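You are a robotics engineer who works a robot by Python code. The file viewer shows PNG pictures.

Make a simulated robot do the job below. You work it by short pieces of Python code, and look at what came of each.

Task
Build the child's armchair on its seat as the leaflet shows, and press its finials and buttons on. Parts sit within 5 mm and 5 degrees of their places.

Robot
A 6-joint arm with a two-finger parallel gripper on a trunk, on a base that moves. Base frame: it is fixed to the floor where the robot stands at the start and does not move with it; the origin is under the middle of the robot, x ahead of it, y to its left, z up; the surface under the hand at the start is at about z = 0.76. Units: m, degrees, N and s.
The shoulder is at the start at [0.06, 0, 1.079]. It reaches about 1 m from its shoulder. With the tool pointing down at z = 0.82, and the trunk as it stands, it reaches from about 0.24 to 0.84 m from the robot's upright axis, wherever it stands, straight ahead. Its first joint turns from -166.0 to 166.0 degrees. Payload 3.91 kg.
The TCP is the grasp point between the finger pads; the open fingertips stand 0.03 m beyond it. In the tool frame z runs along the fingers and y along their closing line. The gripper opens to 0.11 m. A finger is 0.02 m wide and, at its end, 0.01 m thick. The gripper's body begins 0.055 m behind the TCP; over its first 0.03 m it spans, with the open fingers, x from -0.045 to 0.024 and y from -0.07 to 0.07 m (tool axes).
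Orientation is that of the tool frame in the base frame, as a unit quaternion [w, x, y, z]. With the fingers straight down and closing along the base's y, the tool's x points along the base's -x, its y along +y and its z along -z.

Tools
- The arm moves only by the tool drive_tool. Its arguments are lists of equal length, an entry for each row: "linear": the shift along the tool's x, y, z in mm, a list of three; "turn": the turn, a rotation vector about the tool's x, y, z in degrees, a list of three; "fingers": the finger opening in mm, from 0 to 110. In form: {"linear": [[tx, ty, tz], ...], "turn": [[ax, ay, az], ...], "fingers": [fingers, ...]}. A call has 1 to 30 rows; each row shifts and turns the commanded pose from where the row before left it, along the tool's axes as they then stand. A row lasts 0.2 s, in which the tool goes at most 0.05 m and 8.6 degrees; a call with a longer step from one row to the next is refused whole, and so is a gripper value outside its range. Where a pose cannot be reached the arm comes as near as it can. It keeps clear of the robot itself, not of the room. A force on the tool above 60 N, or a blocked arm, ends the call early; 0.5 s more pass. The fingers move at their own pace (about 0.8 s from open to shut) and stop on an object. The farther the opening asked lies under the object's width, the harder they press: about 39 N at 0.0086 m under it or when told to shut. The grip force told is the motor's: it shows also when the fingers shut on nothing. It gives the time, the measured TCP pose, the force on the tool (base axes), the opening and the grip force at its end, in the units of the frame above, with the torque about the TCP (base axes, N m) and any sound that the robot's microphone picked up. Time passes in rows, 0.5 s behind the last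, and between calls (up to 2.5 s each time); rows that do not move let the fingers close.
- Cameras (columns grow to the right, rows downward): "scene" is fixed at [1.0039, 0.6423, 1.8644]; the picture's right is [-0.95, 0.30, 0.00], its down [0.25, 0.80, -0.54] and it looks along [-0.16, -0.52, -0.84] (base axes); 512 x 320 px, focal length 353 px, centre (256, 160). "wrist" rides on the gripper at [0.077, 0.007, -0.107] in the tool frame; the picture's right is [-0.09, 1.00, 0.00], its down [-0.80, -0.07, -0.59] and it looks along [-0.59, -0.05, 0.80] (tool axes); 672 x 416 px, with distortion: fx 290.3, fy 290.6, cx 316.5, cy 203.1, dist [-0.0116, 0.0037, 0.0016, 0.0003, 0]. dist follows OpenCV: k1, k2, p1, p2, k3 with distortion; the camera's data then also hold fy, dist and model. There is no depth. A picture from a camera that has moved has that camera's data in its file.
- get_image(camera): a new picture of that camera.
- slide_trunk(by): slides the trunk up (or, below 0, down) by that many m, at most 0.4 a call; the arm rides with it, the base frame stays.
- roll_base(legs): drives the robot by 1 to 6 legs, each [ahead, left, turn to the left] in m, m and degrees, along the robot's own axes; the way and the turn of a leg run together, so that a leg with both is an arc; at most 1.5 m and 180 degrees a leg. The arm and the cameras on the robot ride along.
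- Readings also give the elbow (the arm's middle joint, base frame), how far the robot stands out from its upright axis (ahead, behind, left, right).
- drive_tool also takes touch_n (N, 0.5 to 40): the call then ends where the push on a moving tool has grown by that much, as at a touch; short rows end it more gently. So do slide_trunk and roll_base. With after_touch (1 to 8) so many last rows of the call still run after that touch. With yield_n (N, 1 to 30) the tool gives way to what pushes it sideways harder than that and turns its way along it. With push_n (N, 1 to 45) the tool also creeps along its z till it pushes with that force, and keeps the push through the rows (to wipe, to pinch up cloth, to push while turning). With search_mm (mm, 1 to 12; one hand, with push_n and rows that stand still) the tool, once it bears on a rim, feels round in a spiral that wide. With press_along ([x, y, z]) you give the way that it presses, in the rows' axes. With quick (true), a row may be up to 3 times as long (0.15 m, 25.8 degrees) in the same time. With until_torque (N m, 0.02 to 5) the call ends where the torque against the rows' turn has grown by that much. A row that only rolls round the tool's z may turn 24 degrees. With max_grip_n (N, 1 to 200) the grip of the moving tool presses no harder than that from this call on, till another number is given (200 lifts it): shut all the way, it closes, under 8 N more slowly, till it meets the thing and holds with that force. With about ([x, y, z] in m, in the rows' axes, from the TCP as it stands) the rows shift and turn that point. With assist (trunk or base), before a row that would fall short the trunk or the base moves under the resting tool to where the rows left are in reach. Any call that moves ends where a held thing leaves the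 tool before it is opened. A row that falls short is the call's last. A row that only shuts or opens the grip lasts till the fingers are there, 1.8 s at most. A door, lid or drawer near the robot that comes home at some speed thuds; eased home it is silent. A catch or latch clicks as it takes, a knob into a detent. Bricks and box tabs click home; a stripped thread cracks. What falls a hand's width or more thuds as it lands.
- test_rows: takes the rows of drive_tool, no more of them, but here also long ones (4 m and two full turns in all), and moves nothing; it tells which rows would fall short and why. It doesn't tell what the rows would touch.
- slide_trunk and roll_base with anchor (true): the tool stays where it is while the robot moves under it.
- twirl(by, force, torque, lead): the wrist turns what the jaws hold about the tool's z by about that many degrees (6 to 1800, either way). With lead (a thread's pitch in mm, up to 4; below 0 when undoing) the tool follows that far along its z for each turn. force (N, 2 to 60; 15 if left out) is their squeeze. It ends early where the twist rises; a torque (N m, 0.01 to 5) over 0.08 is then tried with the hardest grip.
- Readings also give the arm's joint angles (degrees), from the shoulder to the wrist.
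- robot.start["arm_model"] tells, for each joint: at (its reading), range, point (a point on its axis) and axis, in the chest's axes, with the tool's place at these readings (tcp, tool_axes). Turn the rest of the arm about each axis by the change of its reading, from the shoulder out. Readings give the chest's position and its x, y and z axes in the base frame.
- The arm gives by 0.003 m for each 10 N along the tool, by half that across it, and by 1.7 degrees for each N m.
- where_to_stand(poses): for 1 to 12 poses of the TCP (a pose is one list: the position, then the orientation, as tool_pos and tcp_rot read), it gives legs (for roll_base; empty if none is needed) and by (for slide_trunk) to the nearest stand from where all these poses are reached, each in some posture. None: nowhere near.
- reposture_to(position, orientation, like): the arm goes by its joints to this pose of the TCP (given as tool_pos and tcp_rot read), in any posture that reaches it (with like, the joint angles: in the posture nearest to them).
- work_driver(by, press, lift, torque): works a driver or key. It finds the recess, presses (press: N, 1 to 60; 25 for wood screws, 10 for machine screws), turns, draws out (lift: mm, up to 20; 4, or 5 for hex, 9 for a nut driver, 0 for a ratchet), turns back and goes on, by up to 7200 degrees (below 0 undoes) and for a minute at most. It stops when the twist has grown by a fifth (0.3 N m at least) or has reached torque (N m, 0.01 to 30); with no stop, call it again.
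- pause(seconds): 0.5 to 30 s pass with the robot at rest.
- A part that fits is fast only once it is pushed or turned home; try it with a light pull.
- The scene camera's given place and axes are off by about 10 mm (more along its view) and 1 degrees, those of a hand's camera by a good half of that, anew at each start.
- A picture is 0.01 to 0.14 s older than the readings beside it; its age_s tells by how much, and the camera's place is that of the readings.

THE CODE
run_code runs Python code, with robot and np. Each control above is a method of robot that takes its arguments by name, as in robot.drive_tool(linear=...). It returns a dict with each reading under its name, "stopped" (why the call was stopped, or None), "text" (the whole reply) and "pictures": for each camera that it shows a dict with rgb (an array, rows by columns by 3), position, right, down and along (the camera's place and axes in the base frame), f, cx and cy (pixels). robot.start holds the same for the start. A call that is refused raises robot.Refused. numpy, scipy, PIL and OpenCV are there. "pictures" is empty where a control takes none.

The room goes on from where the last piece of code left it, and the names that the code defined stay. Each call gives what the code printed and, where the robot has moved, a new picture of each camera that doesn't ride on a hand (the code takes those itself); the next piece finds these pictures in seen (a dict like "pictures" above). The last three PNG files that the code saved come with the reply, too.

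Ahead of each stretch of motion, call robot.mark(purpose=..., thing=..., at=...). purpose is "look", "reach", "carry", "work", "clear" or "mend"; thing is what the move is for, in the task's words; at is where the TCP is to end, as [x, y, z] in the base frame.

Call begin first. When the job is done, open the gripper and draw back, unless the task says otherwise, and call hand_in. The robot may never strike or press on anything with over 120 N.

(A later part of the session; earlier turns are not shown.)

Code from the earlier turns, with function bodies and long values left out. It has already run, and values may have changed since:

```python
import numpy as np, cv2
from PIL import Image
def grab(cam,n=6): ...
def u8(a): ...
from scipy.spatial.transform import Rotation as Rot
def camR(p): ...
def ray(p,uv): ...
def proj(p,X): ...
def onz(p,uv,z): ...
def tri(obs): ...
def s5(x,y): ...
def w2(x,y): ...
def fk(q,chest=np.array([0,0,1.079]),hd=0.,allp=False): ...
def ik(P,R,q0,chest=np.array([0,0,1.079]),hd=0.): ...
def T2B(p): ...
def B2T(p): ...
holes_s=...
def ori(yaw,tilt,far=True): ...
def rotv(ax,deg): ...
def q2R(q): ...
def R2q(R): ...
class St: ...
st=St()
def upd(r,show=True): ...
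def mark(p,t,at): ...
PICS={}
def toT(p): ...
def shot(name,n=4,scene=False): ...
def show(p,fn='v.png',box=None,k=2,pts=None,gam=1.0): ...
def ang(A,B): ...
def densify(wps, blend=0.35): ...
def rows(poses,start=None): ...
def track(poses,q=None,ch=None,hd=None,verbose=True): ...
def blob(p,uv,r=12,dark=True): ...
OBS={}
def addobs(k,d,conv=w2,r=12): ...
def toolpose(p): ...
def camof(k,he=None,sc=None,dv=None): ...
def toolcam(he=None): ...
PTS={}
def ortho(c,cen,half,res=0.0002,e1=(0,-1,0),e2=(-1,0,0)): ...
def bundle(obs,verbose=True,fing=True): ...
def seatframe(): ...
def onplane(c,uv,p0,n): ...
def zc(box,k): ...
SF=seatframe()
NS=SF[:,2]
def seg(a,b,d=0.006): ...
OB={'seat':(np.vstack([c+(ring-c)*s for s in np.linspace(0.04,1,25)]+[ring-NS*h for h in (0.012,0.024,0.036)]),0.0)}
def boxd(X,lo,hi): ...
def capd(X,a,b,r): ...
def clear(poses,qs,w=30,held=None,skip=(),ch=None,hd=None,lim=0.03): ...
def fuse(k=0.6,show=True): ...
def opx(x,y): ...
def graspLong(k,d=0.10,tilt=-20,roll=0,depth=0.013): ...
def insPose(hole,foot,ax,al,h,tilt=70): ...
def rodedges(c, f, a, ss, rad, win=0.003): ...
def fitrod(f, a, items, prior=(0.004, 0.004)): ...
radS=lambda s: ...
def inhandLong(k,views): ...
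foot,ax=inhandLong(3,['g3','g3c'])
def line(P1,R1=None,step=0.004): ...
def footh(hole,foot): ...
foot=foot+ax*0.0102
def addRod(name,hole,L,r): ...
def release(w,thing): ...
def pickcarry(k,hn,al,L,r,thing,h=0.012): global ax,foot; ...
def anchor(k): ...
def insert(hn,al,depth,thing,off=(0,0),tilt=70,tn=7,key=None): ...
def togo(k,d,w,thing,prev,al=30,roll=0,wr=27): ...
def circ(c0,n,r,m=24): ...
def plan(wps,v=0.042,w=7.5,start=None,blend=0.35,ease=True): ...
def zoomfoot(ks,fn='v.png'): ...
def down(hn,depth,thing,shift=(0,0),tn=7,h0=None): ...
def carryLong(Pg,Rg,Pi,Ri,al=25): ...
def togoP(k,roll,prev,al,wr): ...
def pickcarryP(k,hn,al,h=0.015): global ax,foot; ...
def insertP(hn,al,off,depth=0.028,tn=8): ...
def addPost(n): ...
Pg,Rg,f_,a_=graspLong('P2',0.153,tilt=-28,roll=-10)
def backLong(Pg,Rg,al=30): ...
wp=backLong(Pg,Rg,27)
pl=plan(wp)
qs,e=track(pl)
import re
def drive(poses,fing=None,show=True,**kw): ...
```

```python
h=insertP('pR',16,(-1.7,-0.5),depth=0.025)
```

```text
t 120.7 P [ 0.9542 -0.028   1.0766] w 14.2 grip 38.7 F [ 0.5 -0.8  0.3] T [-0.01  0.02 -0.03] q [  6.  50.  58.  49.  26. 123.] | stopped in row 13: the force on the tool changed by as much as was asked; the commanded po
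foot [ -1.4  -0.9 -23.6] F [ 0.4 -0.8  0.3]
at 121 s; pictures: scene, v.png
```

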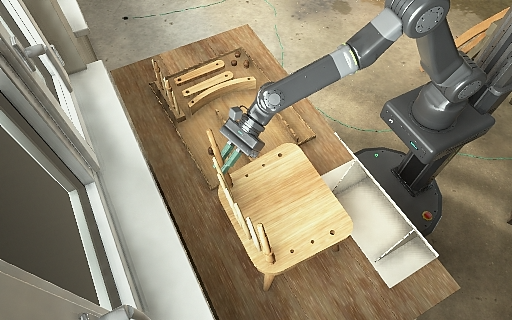

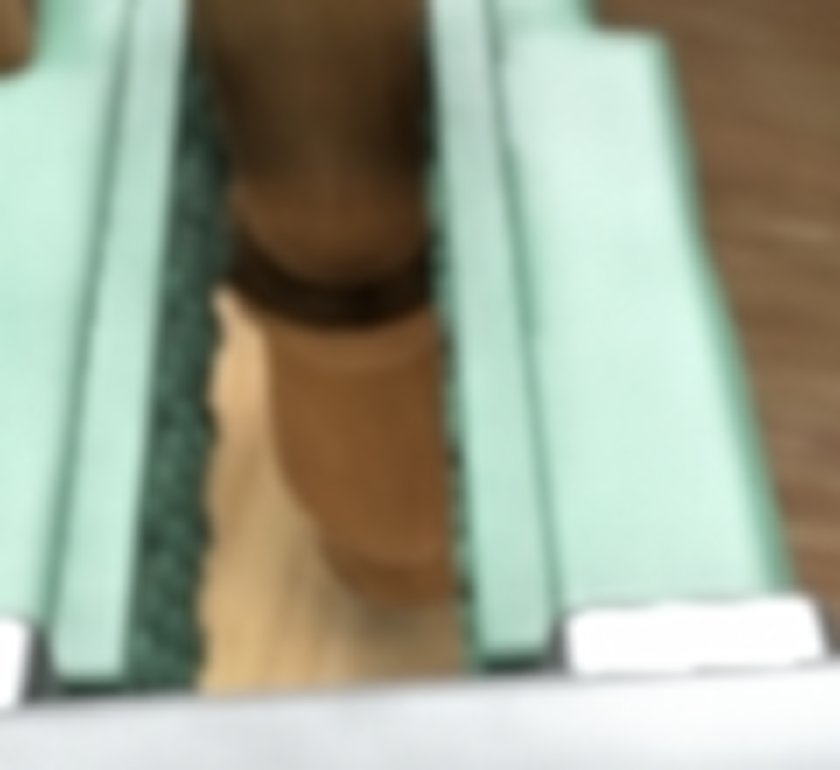

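```python
addPost('pR')
P,R=st.cP,st.cR; Pt=np.array([0.85,-0.26,0.965]); Rt=ori(0,60)
pl=plan([(P-R[:,2]*0.06,R),(np.array([0.86,-0.16,1.08]),ori(8,58)),(Pt,Rt)]); qs,e=track(pl); clear(pl,qs,27)
release(27,'back post'); shot('rpR')
mark('reach','arm spindle',Pt+[0,-0.28,0])
drive(pl,[27]*4+[34]*(len(pl)-4)); fuse(); shot('u0',4,True)
r=upd(robot.roll_base(legs=[[0,-0.28,0]])); print(r['robot x, y, heading'],st.ch,st.hd)
p=shot('u1',6,True); anchor('u1'); show(p); show(PICS['u0'],'g.png',k=1.5)
```

```text
rows 12 ikerr 0.0 maxstep [4. 3. 4. 7. 1. 8.] min [ 6. 42. 58. 49. 26. 74.] max [ 31.  56.  71.  89.  27. 123.] end [31. 56. 68. 89. 26. 74.]
  near: {'fing-b1': (15, 0), 'fing-pR': (6, 0), 'fing-pRv': (13, 0)}
t 125.3 P [ 0.8499 -0.2607  0.9655] w 34.4 grip 0.0 F [ 0.6 -0.2 -0.7] T [ 0.04 -0.03  0.02] q [31. 55. 68. 89. 26. 75.] | None
    fused-cmd mm [-0.7 -0.7  0.8] deg [ 0.12  0.25 -0.06]
t 127.6 stop None P [ 0.8479 -0.5436  0.9645] z [ 0.863  0.004 -0.505] w 34.4 grip 0.0 F [-0.1  0.   0.1] T [-0.02 -0.02  0.03] q [30.8 55.4 68.2 88.8 26.4 74.7]
[0.1742, -0.2242, 10.9] [ 0.1301 -0.2532  1.0785] -0.1406575341420595
at 128 s; pictures: scene, v.png, g.png
```

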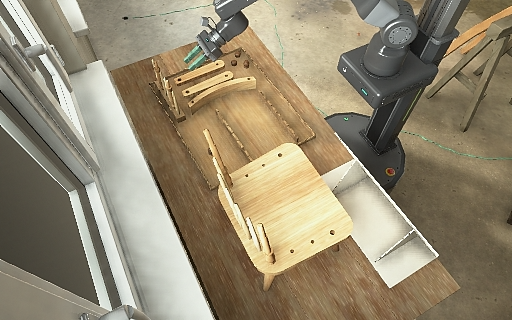

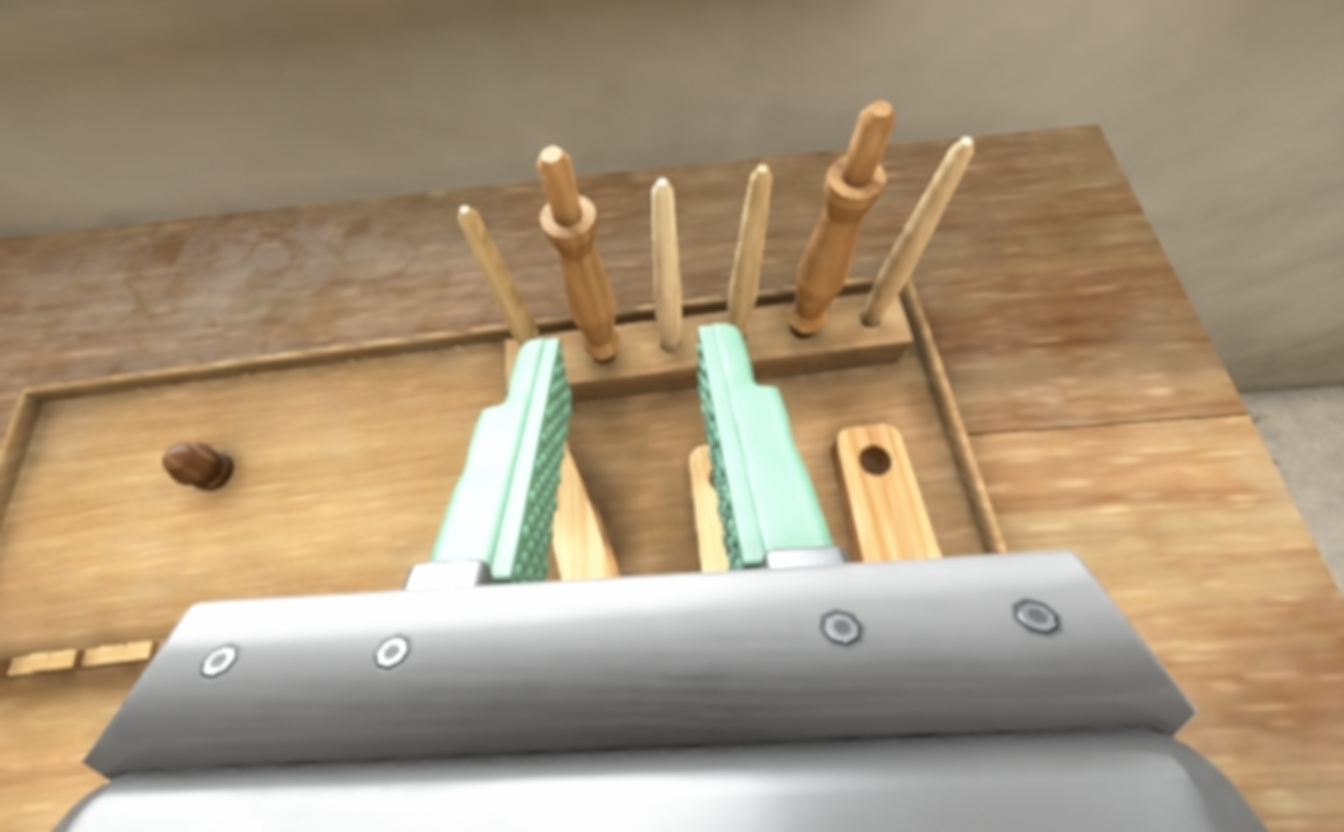

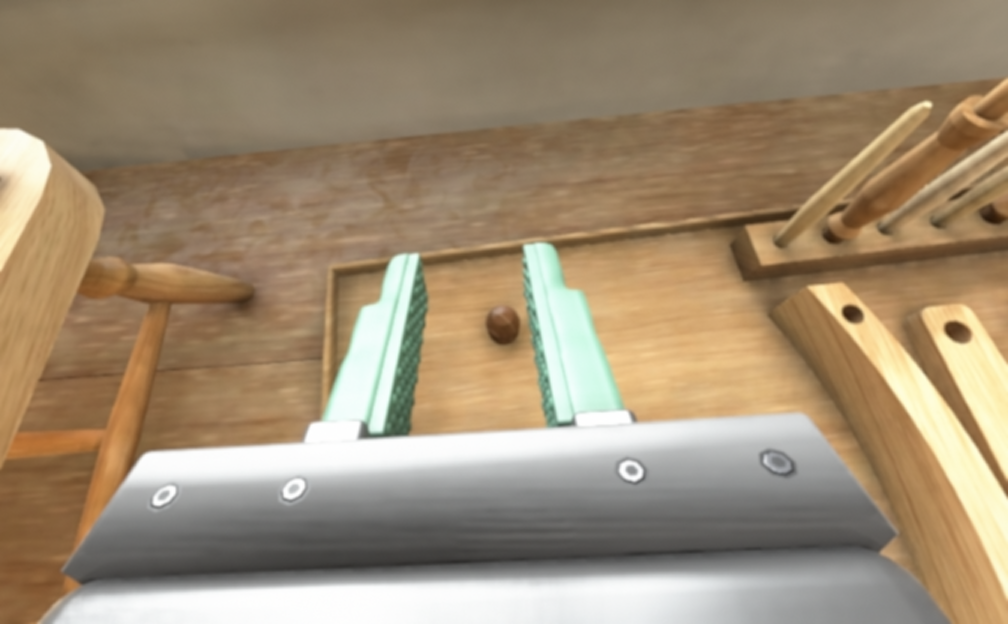

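```python
show(PICS['u1'],'v.png',box=(215,35,505,195),k=6)
show(PICS['u0'],'g.png',box=(470,30,672,250),k=6)
PICS['u1_s']=toT(grab('scene',12)); show(PICS['u1_s'],'s1.png',box=(140,45,260,135),k=12)
```

```text
at 128 s; pictures: v.png, g.png, s1.png
```

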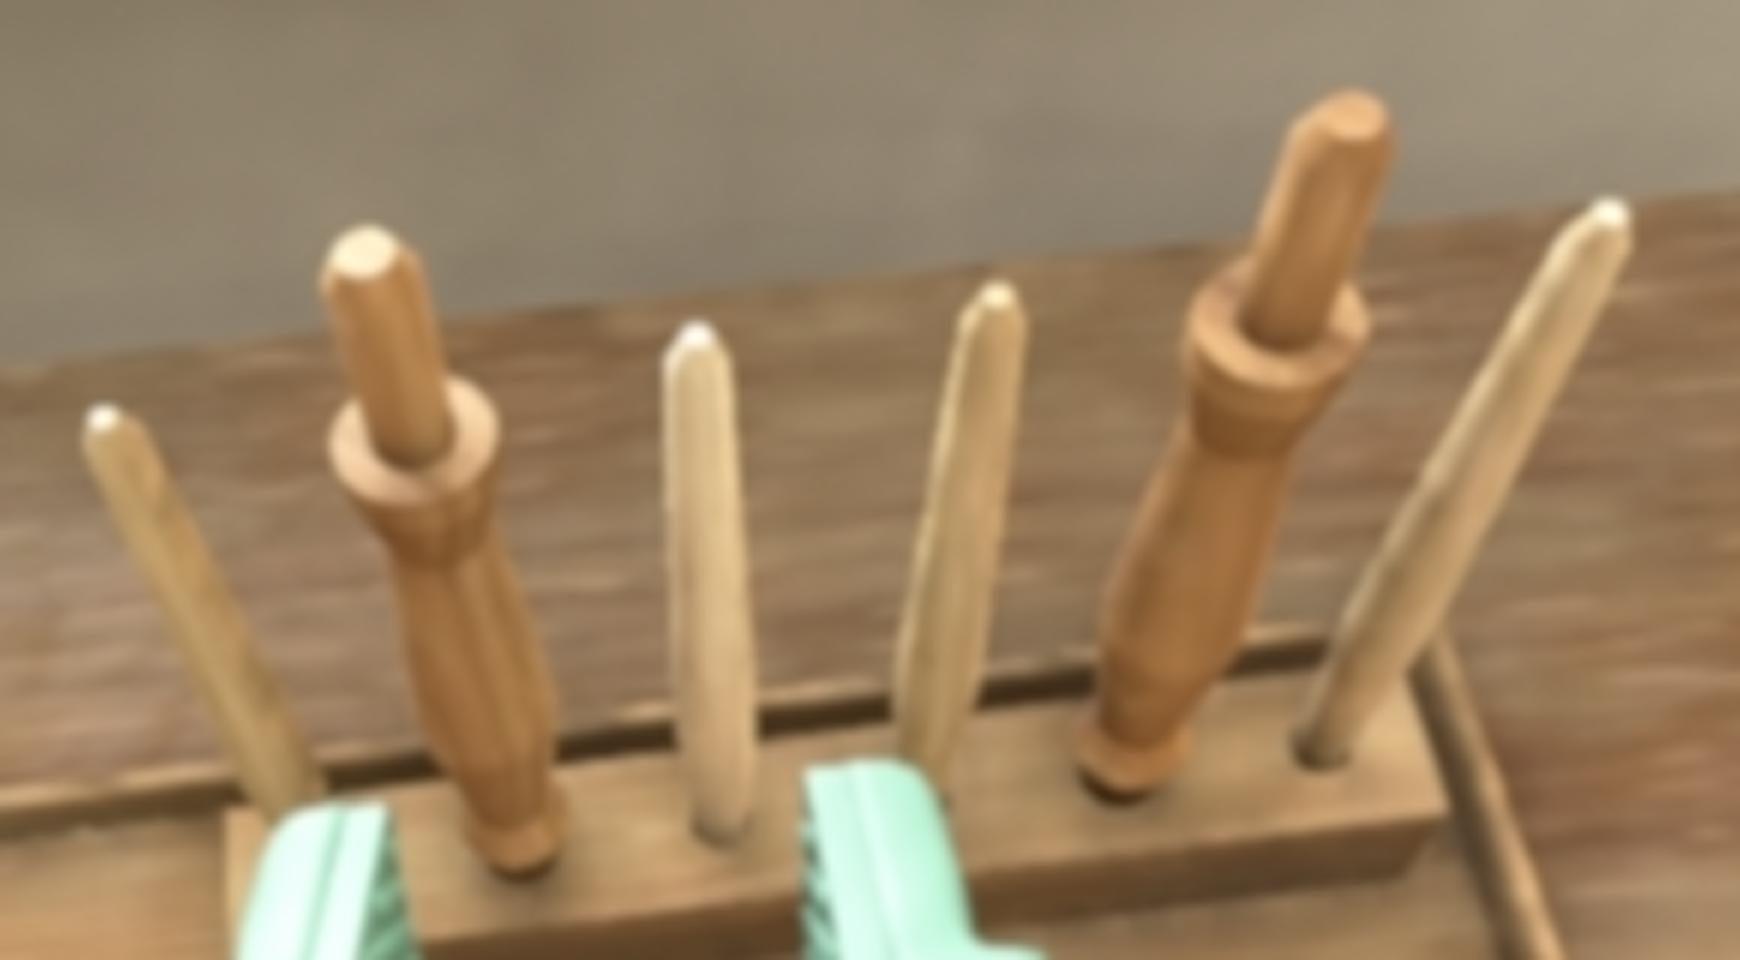

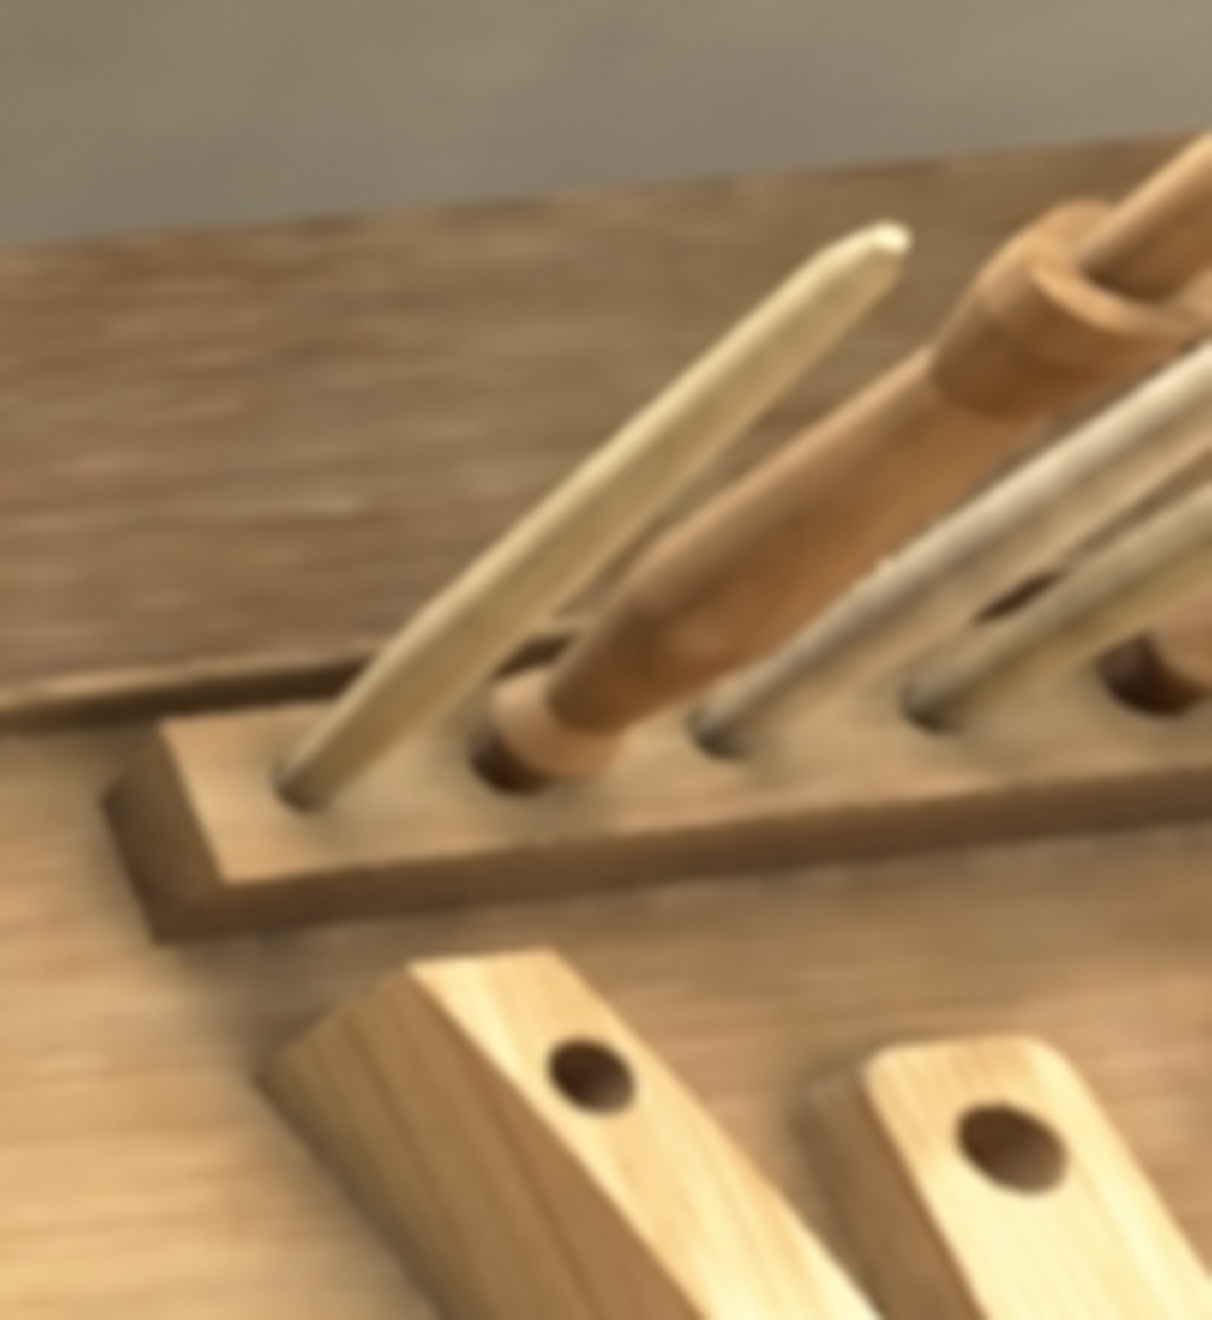

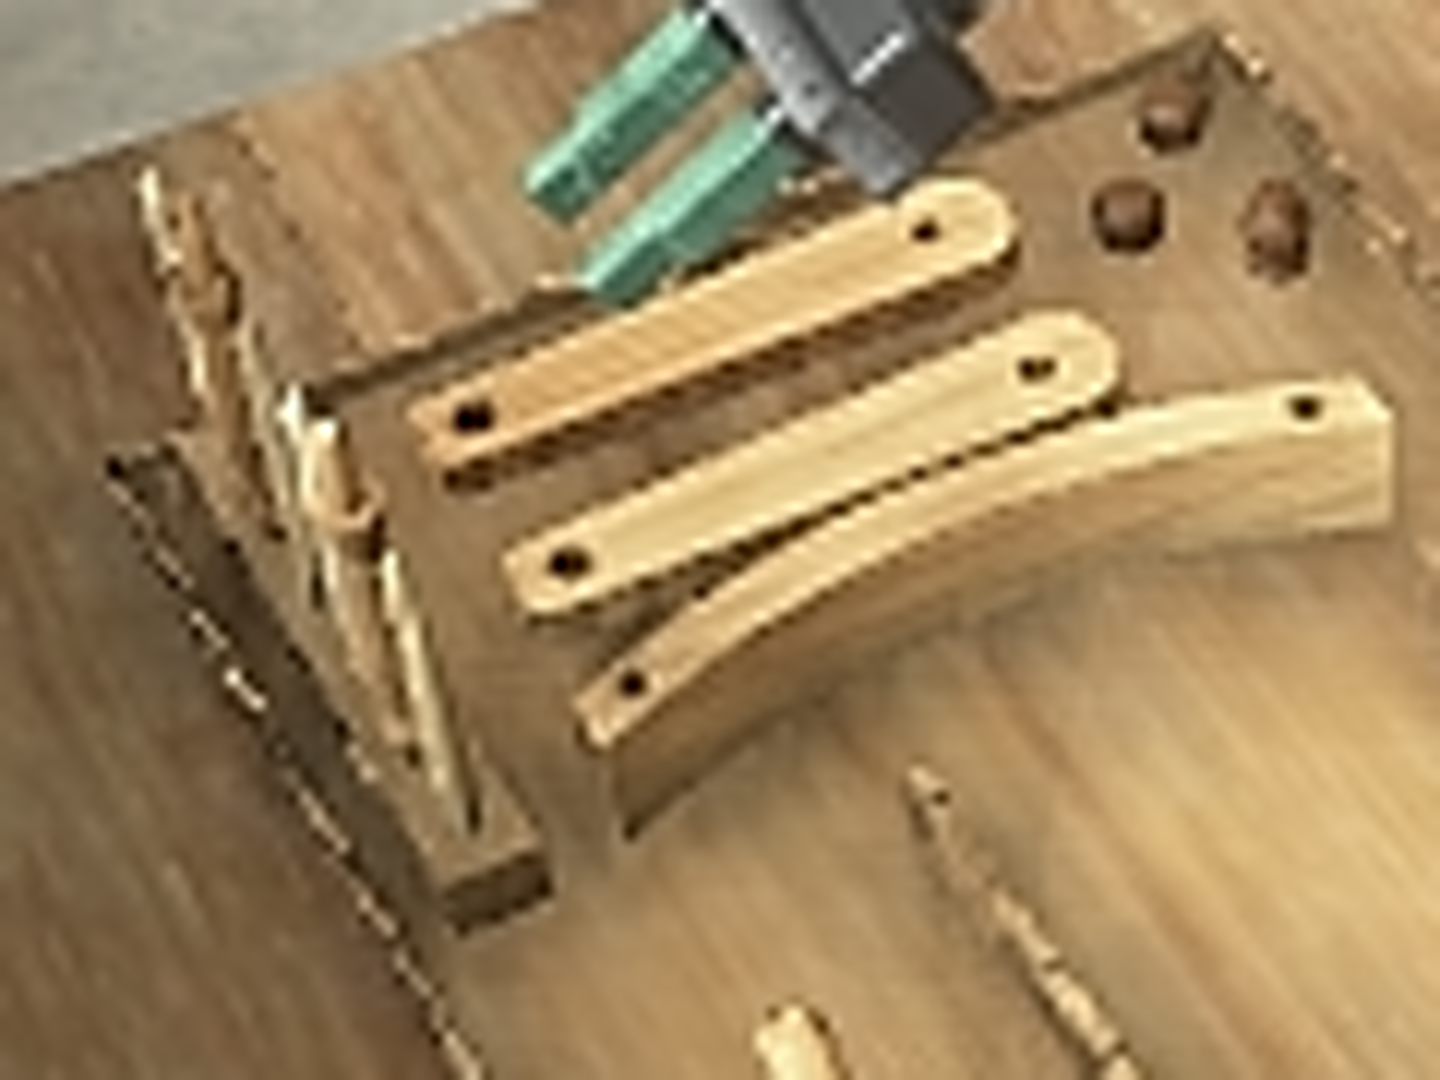

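```python
a_=zc((215,35),6); b_=zc((470,30),6); c_=zc((140,45),12)
u1,u0,s1=camof('u1'),camof('u0'),camof('u1_s')
print('top1',tri([(u1,a_(104,418)),(u0,b_(889,238))]),tri([(u1,a_(104,418)),(u0,b_(889,238)),(s1,c_(390,565))]))
print('top2',tri([(u1,a_(364,252)),(s1,c_(322,432))]),'collar',tri([(u1,a_(414,440)),(u0,b_(1115,265))]))
print('top3',tri([(u1,a_(696,335)),(s1,c_(293,398))]))
print('top6',tri([(u1,a_(1610,214)),(s1,c_(150,180))]))
print('hole3',tri([(u1,a_(719,820)),(u0,b_(720,732))]),'hole2',tri([(u1,a_(517,846)),(u0,b_(516,758))]),'hole5',tri([(u1,a_(1118,768)),(u0,b_(1148,678))]))
for k,n,uv in (('u0','crB',b_(592,1075)),('u0','arm2B',b_(1012,1147)),('u1','arm1B',w2(875,459))):
    c,cs=blob(PICS[k],uv,13); OBS[(k,n)]=c
    if n in PTS: print(k,n,c-proj(camof(k),PTS[n])[0])
addobs('ipR',{'aL2':(174,563),'aL1':(99,680)},r=9)
bundle(OBS); SF=seatframe(); NS=SF[:,2]; print(NS)
for n in ('b3','aL2','aR2','arm1B','arm1F','arm2B','arm2F','crB','crF'): print(n,PTS[n])
```

```text
top1 (array([ 0.9621, -0.4796,  0.9181]), [0.0003, 0.0003]) (array([ 0.9623, -0.4789,  0.9171]), [0.0005, 0.0014, 0.0018])
top2 (array([ 0.9644, -0.5172,  0.9372]), [0.0004, 0.0004]) collar (array([ 0.9648, -0.5174,  0.9064]), [0.0007, 0.0007])
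top3 (array([ 0.9646, -0.555 ,  0.9183]), [0.001, 0.001])
top6 (array([ 0.9712, -0.6689,  0.9173]), [0.0012, 0.0012])
hole3 (array([ 0.9666, -0.5554,  0.7935]), [0.0003, 0.0003]) hole2 (array([ 0.9634, -0.5167,  0.7955]), [0.0003, 0.0003]) hole5 (array([ 0.9706, -0.6316,  0.794 ]), [0.0003, 0.0003])
u0 crB [-0.8715 -0.0016]
u0 arm2B [2.8474 7.8916]
he [4.0625 0.6443 5.6457] [-0.1163  0.064   0.1451] sd [0.6242 0.28   1.0443] [0.0695 0.097  0.0799]
sc [ 0.4151 -0.9173 -0.7704] [ 1.0913 -0.4661  0.3366] z 0.9480121766392349 0.0011296084493844245 slope [-5.805 -0.035] [0.1867 0.1136] finger [0.0277 0.0095 0.0552]
fing rms 0.31 max 0.48 
ipR rms 0.07 max 0.1 [ 0.  -0.1  0.2]
s0 rms 0.17 max 0.89 
u0 rms 0.06 max 0.11 [ 0.  -0.1  0.1]
u1 rms 0.0 max 0.0 [-0.  0. -0.]
w0 rms 0.09 max 0.16 [ 0.4 -0.2 -0.2]
w1 rms 0.19 max 0.67 [-0.1 -0.1  0.7]
w2 rms 0.04 max 0.12 [-0.   0.7 -0.2]
w3 rms 0.04 max 0.06 [-0.2 -0.2 -0.2]
w4 rms 0.22 max 0.65 [-0.1  0.  -0.3]
[0.1011 0.0006 0.9949]
b3 [0.972  0.0997 0.9376]
aL2 [0.8892 0.2289 0.946 ]
aR2 [ 0.8904 -0.0308  0.946 ]
arm1B [ 0.8918 -0.6587  0.7833]
arm1F [ 0.7126 -0.6667  0.7839]
arm2B [ 0.8881 -0.5788  0.7832]
arm2F [ 0.7081 -0.5875  0.7837]
crB [ 0.8949 -0.4897  0.8161]
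crF [ 0.6458 -0.498   0.8163]
at 128 s; pictures: none, as the robot has not moved
```

```python
u1=camof('u1'); ZU=np.array([0,0,1.])
tops={0:a_(104,418),1:a_(364,252),2:a_(696,335),3:a_(997,297),4:a_(1353,116),5:a_(1610,214)}
UP={}
for i,uv in tops.items():
    t=onz(u1,uv,0.9372 if i in (1,4) else 0.918); b=np.array([0.9622+0.00195*i,-0.4788-0.03815*i,0.794]); print(i,t,b)
    UP[i]=np.r_[(t[:2]+b[:2])/2,0.773]; OB['up%d'%i]=(seg(UP[i],UP[i]+ZU*(0.16 if i in (1,4) else 0.145)),0.0105 if i in (1,4) else 0.0055)
OB['block']=(np.vstack([seg([0.95+d,-0.46,0.794],[0.96+d,-0.69,0.794]) for d in (-0.005,0.01,0.028)]),0)
def crestpts():
    a,b=PTS['crF'],PTS['crB']; e=(b-a)/np.linalg.norm(b-a); n=np.array([e[1],-e[0],0]); L=np.linalg.norm(b-a)/2
    s=np.linspace(-0.14,0.14,50); return (a+b)/2+s[:,None]*e+(0.0229*(1-(s/L)**2))[:,None]*n
OB['crest']=(np.vstack([crestpts()-[0,0,z] for z in (0.008,0.02,0.035)]),0.011)
def graspUp(i,d=0.085,tilt=62,al=3,depth=0.013):
    R=ori(al,tilt); P=UP[i]+ZU*d-R[:,2]*depth; return P,R,R.T@(UP[i]-P),R.T@ZU
def carryUp(Pg,Rg,Pi,Ri,al):
    left=Pi[1]>0.1
    wp=[(Pg+[0,0,0.04],Rg),(np.array([0.87,Pg[1]+0.08,1.0]),ori(5,60))]
    if left: wp+=[(np.array([min(Pi[0]-0.04,0.80),-0.12,1.14]),ori(al*0.6,56))]
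    else: wp+=[(np.array([Pi[0]-0.04,-0.17,1.10]),ori(al*0.7,56))]
    back=SF@np.array([np.cos(np.radians(al)),np.sin(np.radians(al)),0])
    return wp+[(Pi+NS*0.025-back*0.03,Ri),(Pi+NS*0.006,Ri),(Pi,Ri)]
for i,hn,al in ((2,'aL2',50),(3,'aL1',50),(0,'aR2',35),(5,'aR1',35),(1,'stL',55),(4,'stR',38)):
    Pg,Rg,f_,a1=graspUp(i); q,e=ik(Pg,Rg,st.q,st.ch,st.hd); print(i,hn,'grasp q',q.round(0),round(e,1)); clear([(Pg,Rg)],[q,q],25,skip=('up%d'%i,))
    Pi,Ri=insPose(PTS[hn],f_,a1,al,0.012,62)
    pl=plan(carryUp(Pg,Rg,Pi,Ri,al),start=(Pg,Rg))+[(Pi-NS*0.036,Ri)]; qs,e=track(pl,q); clear(pl[2:-1],qs[2:],12,[(f_+a1*0.005,f_+a1*0.15,0.006)],skip=('up%d'%i,)); clear(pl[-1:],qs[-2:],28)
```

```text
0 [ 0.9619 -0.4797  0.918 ] [ 0.9622 -0.4788  0.794 ]
1 [ 0.9649 -0.5174  0.9372] [ 0.9642 -0.517   0.794 ]
2 [ 0.9661 -0.5556  0.918 ] [ 0.9661 -0.5551  0.794 ]
3 [ 0.9676 -0.5935  0.918 ] [ 0.9681 -0.5933  0.794 ]
4 [ 0.9708 -0.6323  0.9372] [ 0.97   -0.6314  0.794 ]
5 [ 0.9718 -0.6697  0.918 ] [ 0.972  -0.6696  0.794 ]
2 aL2 grasp q [27. 75. 44. 85. 27. 80.] 0.0
  near: {'fing-up1': (0, 0), 'fing-up3': (4, 0)}
rows 27 ikerr 0.0 maxstep [5. 6. 7. 5. 2. 6.] min [-34.  31.  42.  40.  20.  80.] max [ 27.  75.  82.  85.  27. 137.] end [-33.  64.  43.  46.  23. 131.]
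  near: {'fing-up1': (-2, 0), 'held0-up1': (12, 0), 'held0-seat': (11, 23), 'fing-pLv': (25, 22), 'fing-pL': (30, 22)}
  near: {'fing-pL': (23, 0), 'fing-pLv': (18, 0)}
3 aL1 grasp q [30. 77. 39. 79. 29. 86.] 0.0
  near: {'fing-up2': (4, 0), 'fing-up4': (0, 0)}
rows 28 ikerr 0.0 maxstep [5. 6. 8. 8. 2. 8.] min [-37.  30.  39.  44.  18.  83.] max [ 30.  77.  84.  80.  29. 134.] end [-36.  57.  54.  52.  18. 125.]
  near: {'fing-up1': (25, 0), 'fing-up2': (7, 0), 'held0-up2': (17, 0), 'held0-seat': (11, 24)}
  near: {}
0 aR2 grasp q [23. 72. 52. 99. 23. 67.] 0.0
  near: {'fing-up1': (-1, 0)}
rows 19 ikerr 0.0 maxstep [ 4.  5.  6.  9.  1. 10.] min [-15.  38.  52.  55.  18.  67.] max [ 23.  72.  78.  99.  23. 116.] end [-14.  51.  66.  69.  21. 103.]
  near: {'held0-seat': (11, 15), 'fing-pRv': (25, 14), 'fing-pR': (29, 14)}
  near: {'fing-pR': (27, 0), 'fing-pRv': (23, 0)}
5 aR1 grasp q [34. 83. 25. 67. 35. 97.] 0.0
  near: {'fing-up4': (-1, 0)}
rows 24 ikerr 0.0 maxstep [ 5.  6.  9. 11.  2. 13.] min [-15.  32.  25.  64.  18.  85.] max [ 34.  83.  86.  82.  35. 106.] end [-13.  45.  77.  82.  20.  89.]
  near: {'fing-up4': (-3, 0), 'held0-up4': (12, 0), 'held0-seat': (11, 20)}
  near: {}
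1 stL grasp q [25. 74. 48. 92. 25. 74.] 0.0
  near: {'fing-up0': (4, 0), 'fing-up2': (4, 0)}
rows 27 ikerr 0.0 maxstep [ 5.  5.  7.  9.  1. 10.] min [-38.  25.  48.  56.  19.  74.] max [ 25.  74.  91.  92.  25. 121.] end [-37.  52.  62.  66.  20. 110.]
  near: {'fing-up0': (5, 0), 'held0-up0': (15, 0), 'held0-seat': (11, 23)}
  near: {}
4 stR grasp q [32. 80. 32. 73. 32. 92.] 0.0
  near: {'fing-up3': (4, 0), 'fing-up5': (4, 0)}
rows 23 ikerr 0.0 maxstep [ 5.  6.  8. 11.  2. 13.] min [-13.  26.  32.  70.  20.  77.] max [32. 80. 94. 91. 32. 95.] end [-12.  40.  87.  91.  24.  77.]
  near: {'fing-up3': (5, 0), 'held0-up3': (16, 0), 'held0-seat': (11, 19)}
  near: {}
at 128 s; pictures: none, as the robot has not moved
```

```python
tc=toolcam(); z_=zc((140,130),4)
for n,uv in dict(tipin=(1141,107),tipout=(1215,103),stepin=(1297,218),stepout=(1362,226),mid=(1447,347),far=(1598,527),Ltip=(208,187),Lstepin=(133,308),Lstepout=(66,330)).items():
    X=onplane(tc,z_(*uv),np.array([0.0095,0,0]),np.array([1,0,0.])); print(n,(X*1000).round(1), 'thick',round(abs(X[1])*1000-55.1,1))
```

```text
tipin [ 9.5 55.3 28.5] thick 0.2
tipout [ 9.5 64.2 28. ] thick 9.1
stepin [ 9.5 63.6  1.8] thick 8.5
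stepout [ 9.5 69.3 -0.5] thick 14.2
mid [  9.5  68.  -20.3] thick 12.9
far [  9.5  68.4 -41.8] thick 13.3
Ltip [  9.5 -63.8  27.6] thick 8.7
Lstepin [  9.5 -63.2   1.6] thick 8.1
Lstepout [  9.5 -69.5  -1.6] thick 14.4
at 128 s; pictures: none, as the robot has not moved
```

```python
import inspect
def clear(poses,qs,w=30,held=None,skip=(),ch=None,hd=None,lim=0.025):
    ch=st.ch if ch is None else ch; hd=st.hd if hd is None else hd
    best={}
    for i,((P,R),q) in enumerate(zip(poses,qs[1:])):
        _,_,pts=fk(q,ch,hd,True); wc=P-R[:,2]*0.205; el=pts[2]
        Pq,Rq=fk(np.r_[q[:4],q[4]+1,q[5]],ch,hd); P0,R0=fk(q,ch,hd); a6=Rot.from_matrix(Rq@R0.T).as_rotvec(); a6/=np.linalg.norm(a6)
        fe=wc+a6*0.065
        for n,(X,r0) in OB.items():
            if n in skip: continue
            Y=(X-P)@R; h=w/2000; Ya=Y.copy(); Ya[:,1]=np.abs(Ya[:,1])
            d={'fing':np.minimum(boxd(Ya,(-.01,h,0.0),(.01,h+.0095,.029)),boxd(Ya,(-.01,h,-.055),(.01,h+.0145,0.001))),
               'body':np.minimum(boxd(Y,(-.045,-.07,-.085),(.024,.07,-.055)),boxd(Y,(-.05,-.06,-.135),(.04,.06,-.085))),
               'cam':boxd(Y,(.04,-.025,-.15),(.102,.04,-.092)),
               'wrist':np.minimum(capd(X,P-R[:,2]*0.15,wc,0.05),capd(X,wc,fe,0.052)),
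               'fore':capd(X,el,fe,0.05)}
            if held is not None:
                for j,(a,b,r) in enumerate(held): d['held%d'%j]=capd(Y,np.array(a),np.array(b),r)
            for m,x in d.items():
                x=x.min()-r0
                if x<best.get((m,n),(lim,0))[0]: best[(m,n)]=(x,i)
    print('  near:',{f'{m}-{n}':(round(x*1000),i) for (m,n),(x,i) in best.items()}); return best
def showgrasp(k,i):
    p=shot(k,4,True); c=camof(k)
    show(p,'g.png',box=(170,60,470,300),k=3,pts=proj(c,seg(UP[i]+ZU*0.021,UP[i]+ZU*0.145,0.02)))
    print('offset in tool',((c['TR'].T@(UP[i]+ZU*0.085-c['TP']))*1000).round(1))
Pg,Rg,_,_=graspUp(2,depth=0.015)
hz=np.array([np.cos(np.radians(3)),np.sin(np.radians(3)),0])
pl=plan([(Pg-hz*0.045+[0,0,0.012],Rg),(Pg,Rg)]); qs,e=track(pl); clear(pl,qs,21)
mark('reach','arm spindle',Pg); drive(pl,21); fuse(); showgrasp('gu2',2)
```

```text
rows 8 ikerr 0.0 maxstep [1. 5. 5. 3. 1. 4.] min [28. 55. 44. 85. 26. 70.] max [31. 75. 68. 92. 29. 80.] end [28. 75. 44. 85. 27. 80.]
  near: {'fing-up1': (5, 7), 'fing-up2': (5, 5), 'fing-up3': (10, 7)}
t 129.7 P [ 0.9532 -0.5556  0.8646] w 21.4 grip 0.0 F [-0.6  0.3  0.4] T [-0.01  0.01 -0.01] q [28. 75. 44. 85. 27. 80.] | None
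    fused-cmd mm [ 0.1  0.7 -0.2] deg [-0.08  0.02 -0.23]
offset in tool [ 0.1  0.7 14.8]
at 130 s; pictures: scene, g.png
```

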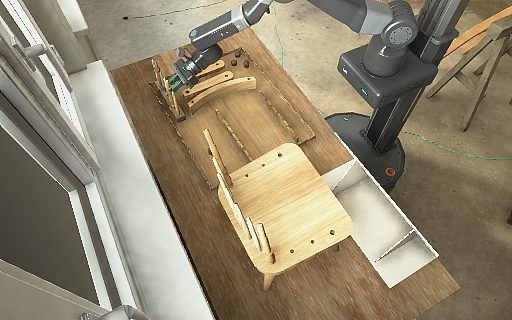

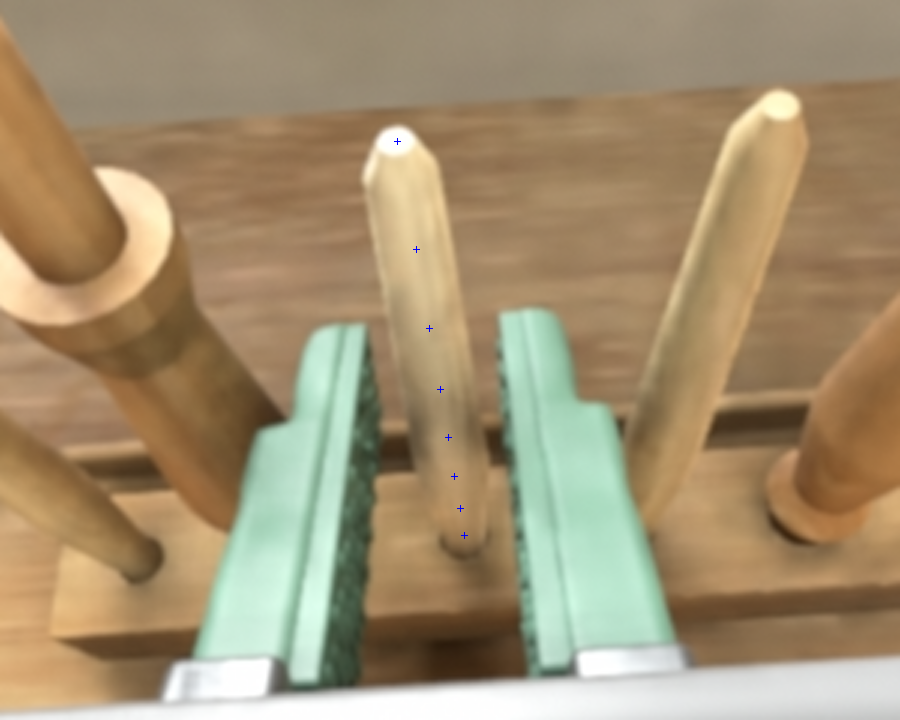

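```python
def zoomat(k,cen,half=17,pts=None):
    x0,y0=int(cen[0])-half,int(cen[1])-half; K_=14
    im=cv2.resize(PICS[k]['rgb'][y0:y0+2*half+1,x0:x0+2*half+1],None,fx=K_,fy=K_,interpolation=cv2.INTER_CUBIC)
    lo,hi=np.percentile(im,[0.5,80]); im=u8((im-lo)/(hi-lo)*235).copy()
    for col,ps in (pts or []):
        for x,y in ps: cv2.circle(im,(int(round((x-x0+.5)*K_-.5)),int(round((y-y0+.5)*K_-.5))),1,col,-1)
    return im
def pickUp(i,hn,al,thing,rh,rf,h=0.012,ltop=0.145):
    global foot,ax
    mark('reach',thing,st.cP); drive([(st.cP,st.cR)],0,show=False); print('grip',st.w,st.r['finger_force'])
    shot(f'gu{i}c'); cs=[camof(f'gu{i}'),camof(f'gu{i}c')]
    foot=np.mean([c['TR'].T@(UP[i]-c['TP']) for c in cs]+[st.cR.T@(UP[i]-st.cP)],0); ax=np.mean([c['TR'].T@ZU for c in cs],0); foot[1]=0; ax[1]=0; ax/=np.linalg.norm(ax); print(foot,ax)
    OB.pop('up%d'%i)
    Pi,Ri=insPose(PTS[hn],foot,ax,al,h,62)
    pl=plan(carryUp(st.cP,st.cR,Pi,Ri,al)); qs,e=track(pl); b=clear(pl,qs,st.w,[(foot+ax*0.028,foot+ax*ltop,0.006 if ltop<0.15 else 0.011)]); assert e<1 and min([x for x,_ in b.values()]+[1])>0.002
    mark('carry',thing,Pi); drive(pl,0); fuse()
    checkUp('i'+hn,hn,rh,rf,ltop,f'gu{i}c')
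def checkUp(k,hn,rh,rf,ltop,kg):
    p=shot(k,6,True); c=camof(k); F=c['TP']+c['TR']@foot; A=c['TR']@ax
    print('foot vs hole',(SF.T@(F-PTS[hn])*1000).round(1),'mm/px',round(np.linalg.norm(PTS[hn]-c['position'])/290.3*1000,2))
    a=zoomat(k,proj(c,PTS[hn])[0],17,[((0,0,255),proj(c,circ(PTS[hn],NS,rh,36))),((0,160,0),proj(c,circ(F,A,rf,24)))])
    tp=proj(c,F+A*ltop); b=zoomat(k,tp[0],17,[((0,0,255),tp)]); b2=zoomat(kg,tp[0],17,[((0,0,255),tp)])
    Image.fromarray(np.hstack([a,b,b2])).save('v.png')
    show(p,'g.png',k=1.5,pts=proj(c,np.array([PTS[n] for n in holes_s])))
pickUp(2,'aL2',50,'arm spindle',0.0046,0.004)
```

```text
grip 11.1 39.1
[-0.0749  0.      0.0548] [ 0.8824  0.     -0.4705]
rows 26 ikerr 0.0 maxstep [5. 6. 7. 5. 2. 6.] min [-34.  31.  42.  40.  20.  80.] max [ 28.  75.  83.  85.  27. 137.] end [-34.  61.  42.  41.  26. 137.]
  near: {'fing-up1': (-2, 2), 'held0-up1': (11, 2), 'fing-up3': (14, 0), 'held0-block': (16, 0)}
Traceback (most recent call last):
  File "code52", line 26, in <module>
    pickUp(2,'aL2',50,'arm spindle',0.0046,0.004)
    ~~~~~~^^^^^^^^^^^^^^^^^^^^^^^^^^^^^^^^^^^^^^^
  File "code52", line 16, in pickUp
    pl=plan(carryUp(st.cP,st.cR,Pi,Ri,al)); qs,e=track(pl); b=clear(pl,qs,st.w,[(foot+ax*0.028,foot+ax*ltop,0.006 if ltop<0.15 else 0.011)]); assert e<1 and min([x for x,_ in b.values()]+[1])>0.002
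                                                                                                                                                     ^^^^^^^^^^^^^^^^^^^^^^^^^^^^^^^^^^^^^^^^^^^^^^^^
AssertionError
at 131 s; pictures: scene
```

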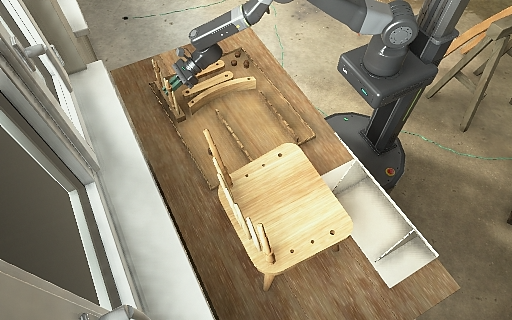

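```python
def carryUp(Pg,Rg,Pi,Ri,al):
    left=Pi[1]>0.1
    wp=[(Pg+[0,0,0.042],Rg),(Pg+[-0.06,-0.002,0.09],Rg)]
    if left: wp+=[(np.array([min(Pi[0]-0.04,0.80),-0.12,1.14]),ori(al*0.6,56))]
    else: wp+=[(np.array([Pi[0]-0.04,-0.17,1.10]),ori(al*0.7,56))]
    back=SF@np.array([np.cos(np.radians(al)),np.sin(np.radians(al)),0])
    return wp+[(Pi+NS*0.025-back*0.03,Ri),(Pi+NS*0.006,Ri),(Pi,Ri)]
def gripUp(i,thing):
    global foot,ax
    mark('reach',thing,st.cP); drive([(st.cP,st.cR)],0,show=False); print('grip',st.w,st.r['finger_force'])
    shot(f'gu{i}c'); cs=[camof(f'gu{i}'),camof(f'gu{i}c')]
    foot=np.mean([c['TR'].T@(UP[i]-c['TP']) for c in cs]+[st.cR.T@(UP[i]-st.cP)],0); ax=np.mean([c['TR'].T@ZU for c in cs],0); foot[1]=0; ax[1]=0; ax/=np.linalg.norm(ax); print(foot,ax)
    OB.pop('up%d'%i)
def carryU(i,hn,al,thing,rh,rf,h=0.012,ltop=0.145):
    Pi,Ri=insPose(PTS[hn],foot,ax,al,h,62)
    pl=plan(carryUp(st.cP,st.cR,Pi,Ri,al)); qs,e=track(pl); b=clear(pl,qs,st.w,[(foot+ax*0.028,foot+ax*ltop,0.006 if ltop<0.15 else 0.011),(foot+ax*0.004,foot+ax*0.03,0.004)],skip=('block',)); assert e<1 and min([x for x,_ in b.values()]+[1])>0.002
    mark('carry',thing,Pi); drive(pl,0); fuse()
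    checkUp('i'+hn,hn,rh,rf,ltop,f'gu{i}c')
carryU(2,'aL2',50,'arm spindle',0.0046,0.004)
```

```text
rows 27 ikerr 0.0 maxstep [5. 5. 7. 5. 2. 7.] min [-34.  32.  42.  40.  20.  77.] max [ 29.  75.  82.  86.  29. 137.] end [-34.  61.  42.  41.  26. 137.]
  near: {'held1-table': (22, 0), 'fing-up1': (9, 0), 'held0-up1': (21, 0), 'held1-up1': (24, 0), 'fing-up3': (14, 0), 'held1-seat': (12, 26)}
t 136.9 P [0.8914 0.2188 1.0519] w 11.1 grip 39.1 F [-0.2  0.1 -0.6] T [0.   0.02 0.  ] q [-33.  60.  43.  41.  26. 136.] | None
    fused-cmd mm [-0.1  0.1  1.8] deg [-0.12 -0.3  -0.01]
foot vs hole [ 0.2 -0.1 13.8] mm/px 0.81
at 137 s; pictures: scene, v.png, g.png
```

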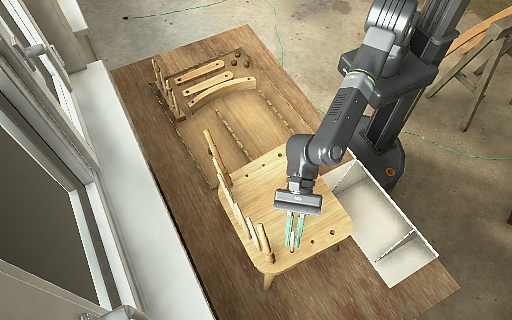

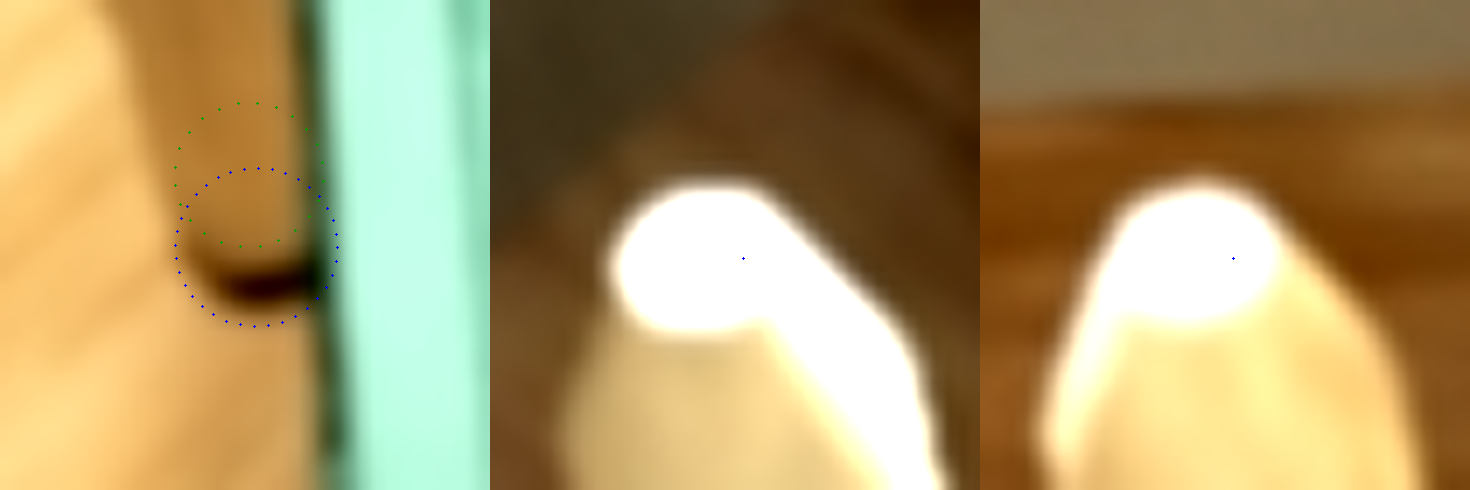

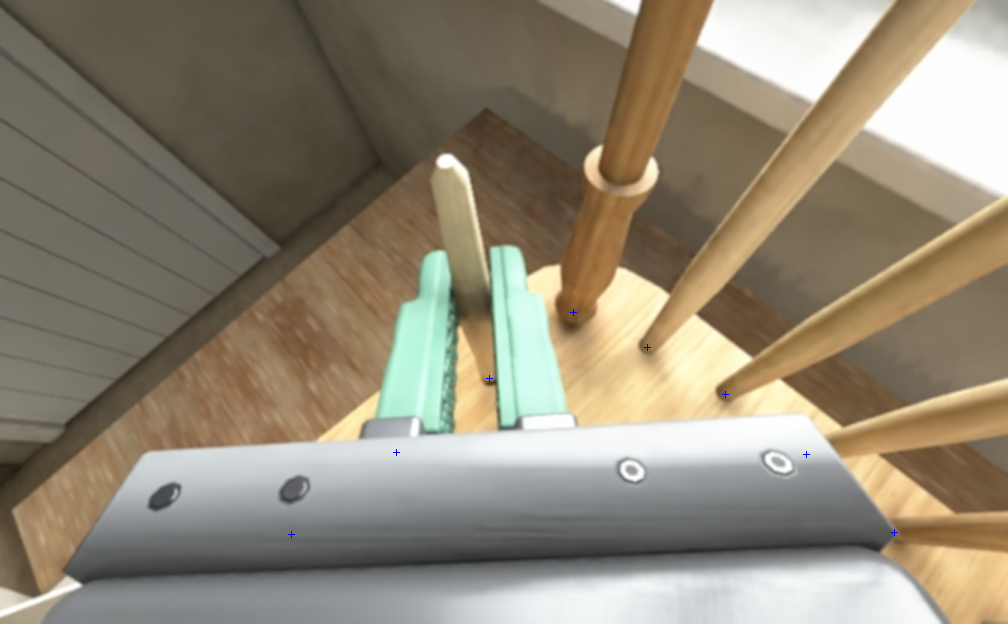

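```python
def viewshift(al,fw,rt): a=np.radians(al); return (fw*np.cos(a)+rt*np.sin(a),fw*np.sin(a)-rt*np.cos(a))
ok=down('aL2',0.023,'arm spindle',viewshift(50,1.5,0.0))
```

```text
t 139.5 P [0.8878 0.2192 1.0125] w 11.1 grip 39.3 F [ 1.3 -0.1  3.8] T [ 0.   -0.05 -0.01] q [-33.  63.  44.  47.  23. 130.] | None
foot [  0.8   0.2 -25.8] F [ 0.9 -0.2  3.9]
at 140 s; pictures: scene
```

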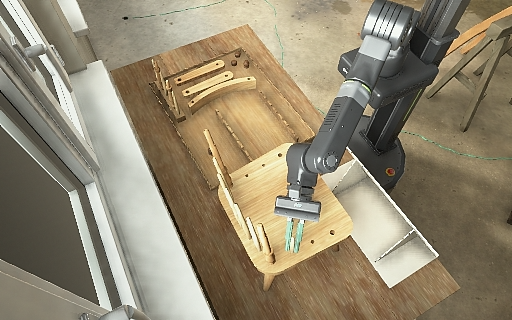

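```python
def togoU(i,w,thing,prev,al,wr=22,d=0.085):
    Pg,Rg,_,_=graspUp(i,d,depth=0.015); P,R=st.cP,st.cR; left=P[1]>0.1
    wp=[(P-R[:,2]*0.05+NS*0.01,R)]
    wp+=[(np.array([min(P[0]-0.06,0.79),-0.12,1.13]),ori(al*0.6,56))] if left else [(np.array([P[0]-0.03,-0.19,1.07]),ori(al*0.7,57))]
    wp+=[(Pg-hz*0.065+[0,0.004,0.035],Rg),(Pg-hz*0.03+[0,0,0.004],Rg),(Pg,Rg)]
    pl=plan(wp); qs,e=track(pl); b=clear(pl,qs,max(w,wr)); assert e<1 and min([x for x,_ in b.values()]+[1])>0.002
    release(wr,prev); shot('ru%d'%i)
    mark('reach',thing,Pg); drive(pl,[wr]*4+[w]*(len(pl)-4)); fuse(); showgrasp('gu%d'%i,i)
    c=camof('gu%d'%i); return abs((c['TR'].T@(UP[i]+ZU*d-c['TP']))[1])<0.0025
addRod('aL2',PTS['aL2'],0.121,0.0055)
if togoU(3,21,'arm spindle','arm spindle',50):
    gripUp(3,'arm spindle'); carryU(3,'aL1',52,'arm spindle',0.0046,0.0045)
```

```text
rows 27 ikerr 0.0 maxstep [5. 5. 6. 6. 1. 7.] min [-33.  32.  39.  47.  19.  70.] max [ 33.  77.  84.  90.  32. 130.] end [30. 77. 39. 79. 29. 86.]
  near: {'fing-aL2': (5, 0), 'fing-up3': (5, 24), 'fing-up4': (5, 26)}
t 147.6 P [ 0.9537 -0.5938  0.8648] w 21.0 grip 0.1 F [ 0.5 -0.2 -0.6] T [ 0.04 -0.01  0.01] q [30. 77. 39. 79. 30. 86.] | None
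    fused-cmd mm [-0.9  0.4  0.1] deg [-0.05  0.04  0.32]
offset in tool [ 0.3  0.5 15.8]
grip 11.299999999999999 39.3
[-0.0748  0.      0.0555] [ 0.8825  0.     -0.4702]
rows 28 ikerr 0.0 maxstep [5. 5. 7. 4. 1. 6.] min [-36.  31.  39.  47.  20.  80.] max [ 32.  77.  83.  82.  32. 130.] end [-36.  55.  53.  48.  22. 129.]
  near: {'held1-table': (21, 0), 'fing-up4': (10, 0), 'held0-up4': (22, 0), 'held1-up4': (24, 0), 'held1-seat': (12, 27)}
t 154.8 P [0.8331 0.2223 1.0548] w 11.3 grip 38.9 F [ 0.9  0.  -0.4] T [0.02 0.01 0.  ] q [-35.  54.  53.  49.  22. 128.] | None
    fused-cmd mm [ 1.6  0.2 -0.3] deg [ 0.09 -0.14 -0.22]
foot vs hole [ 1.9  0.4 11.9] mm/px 0.8
at 155 s; pictures: scene, v.png, g.png
```

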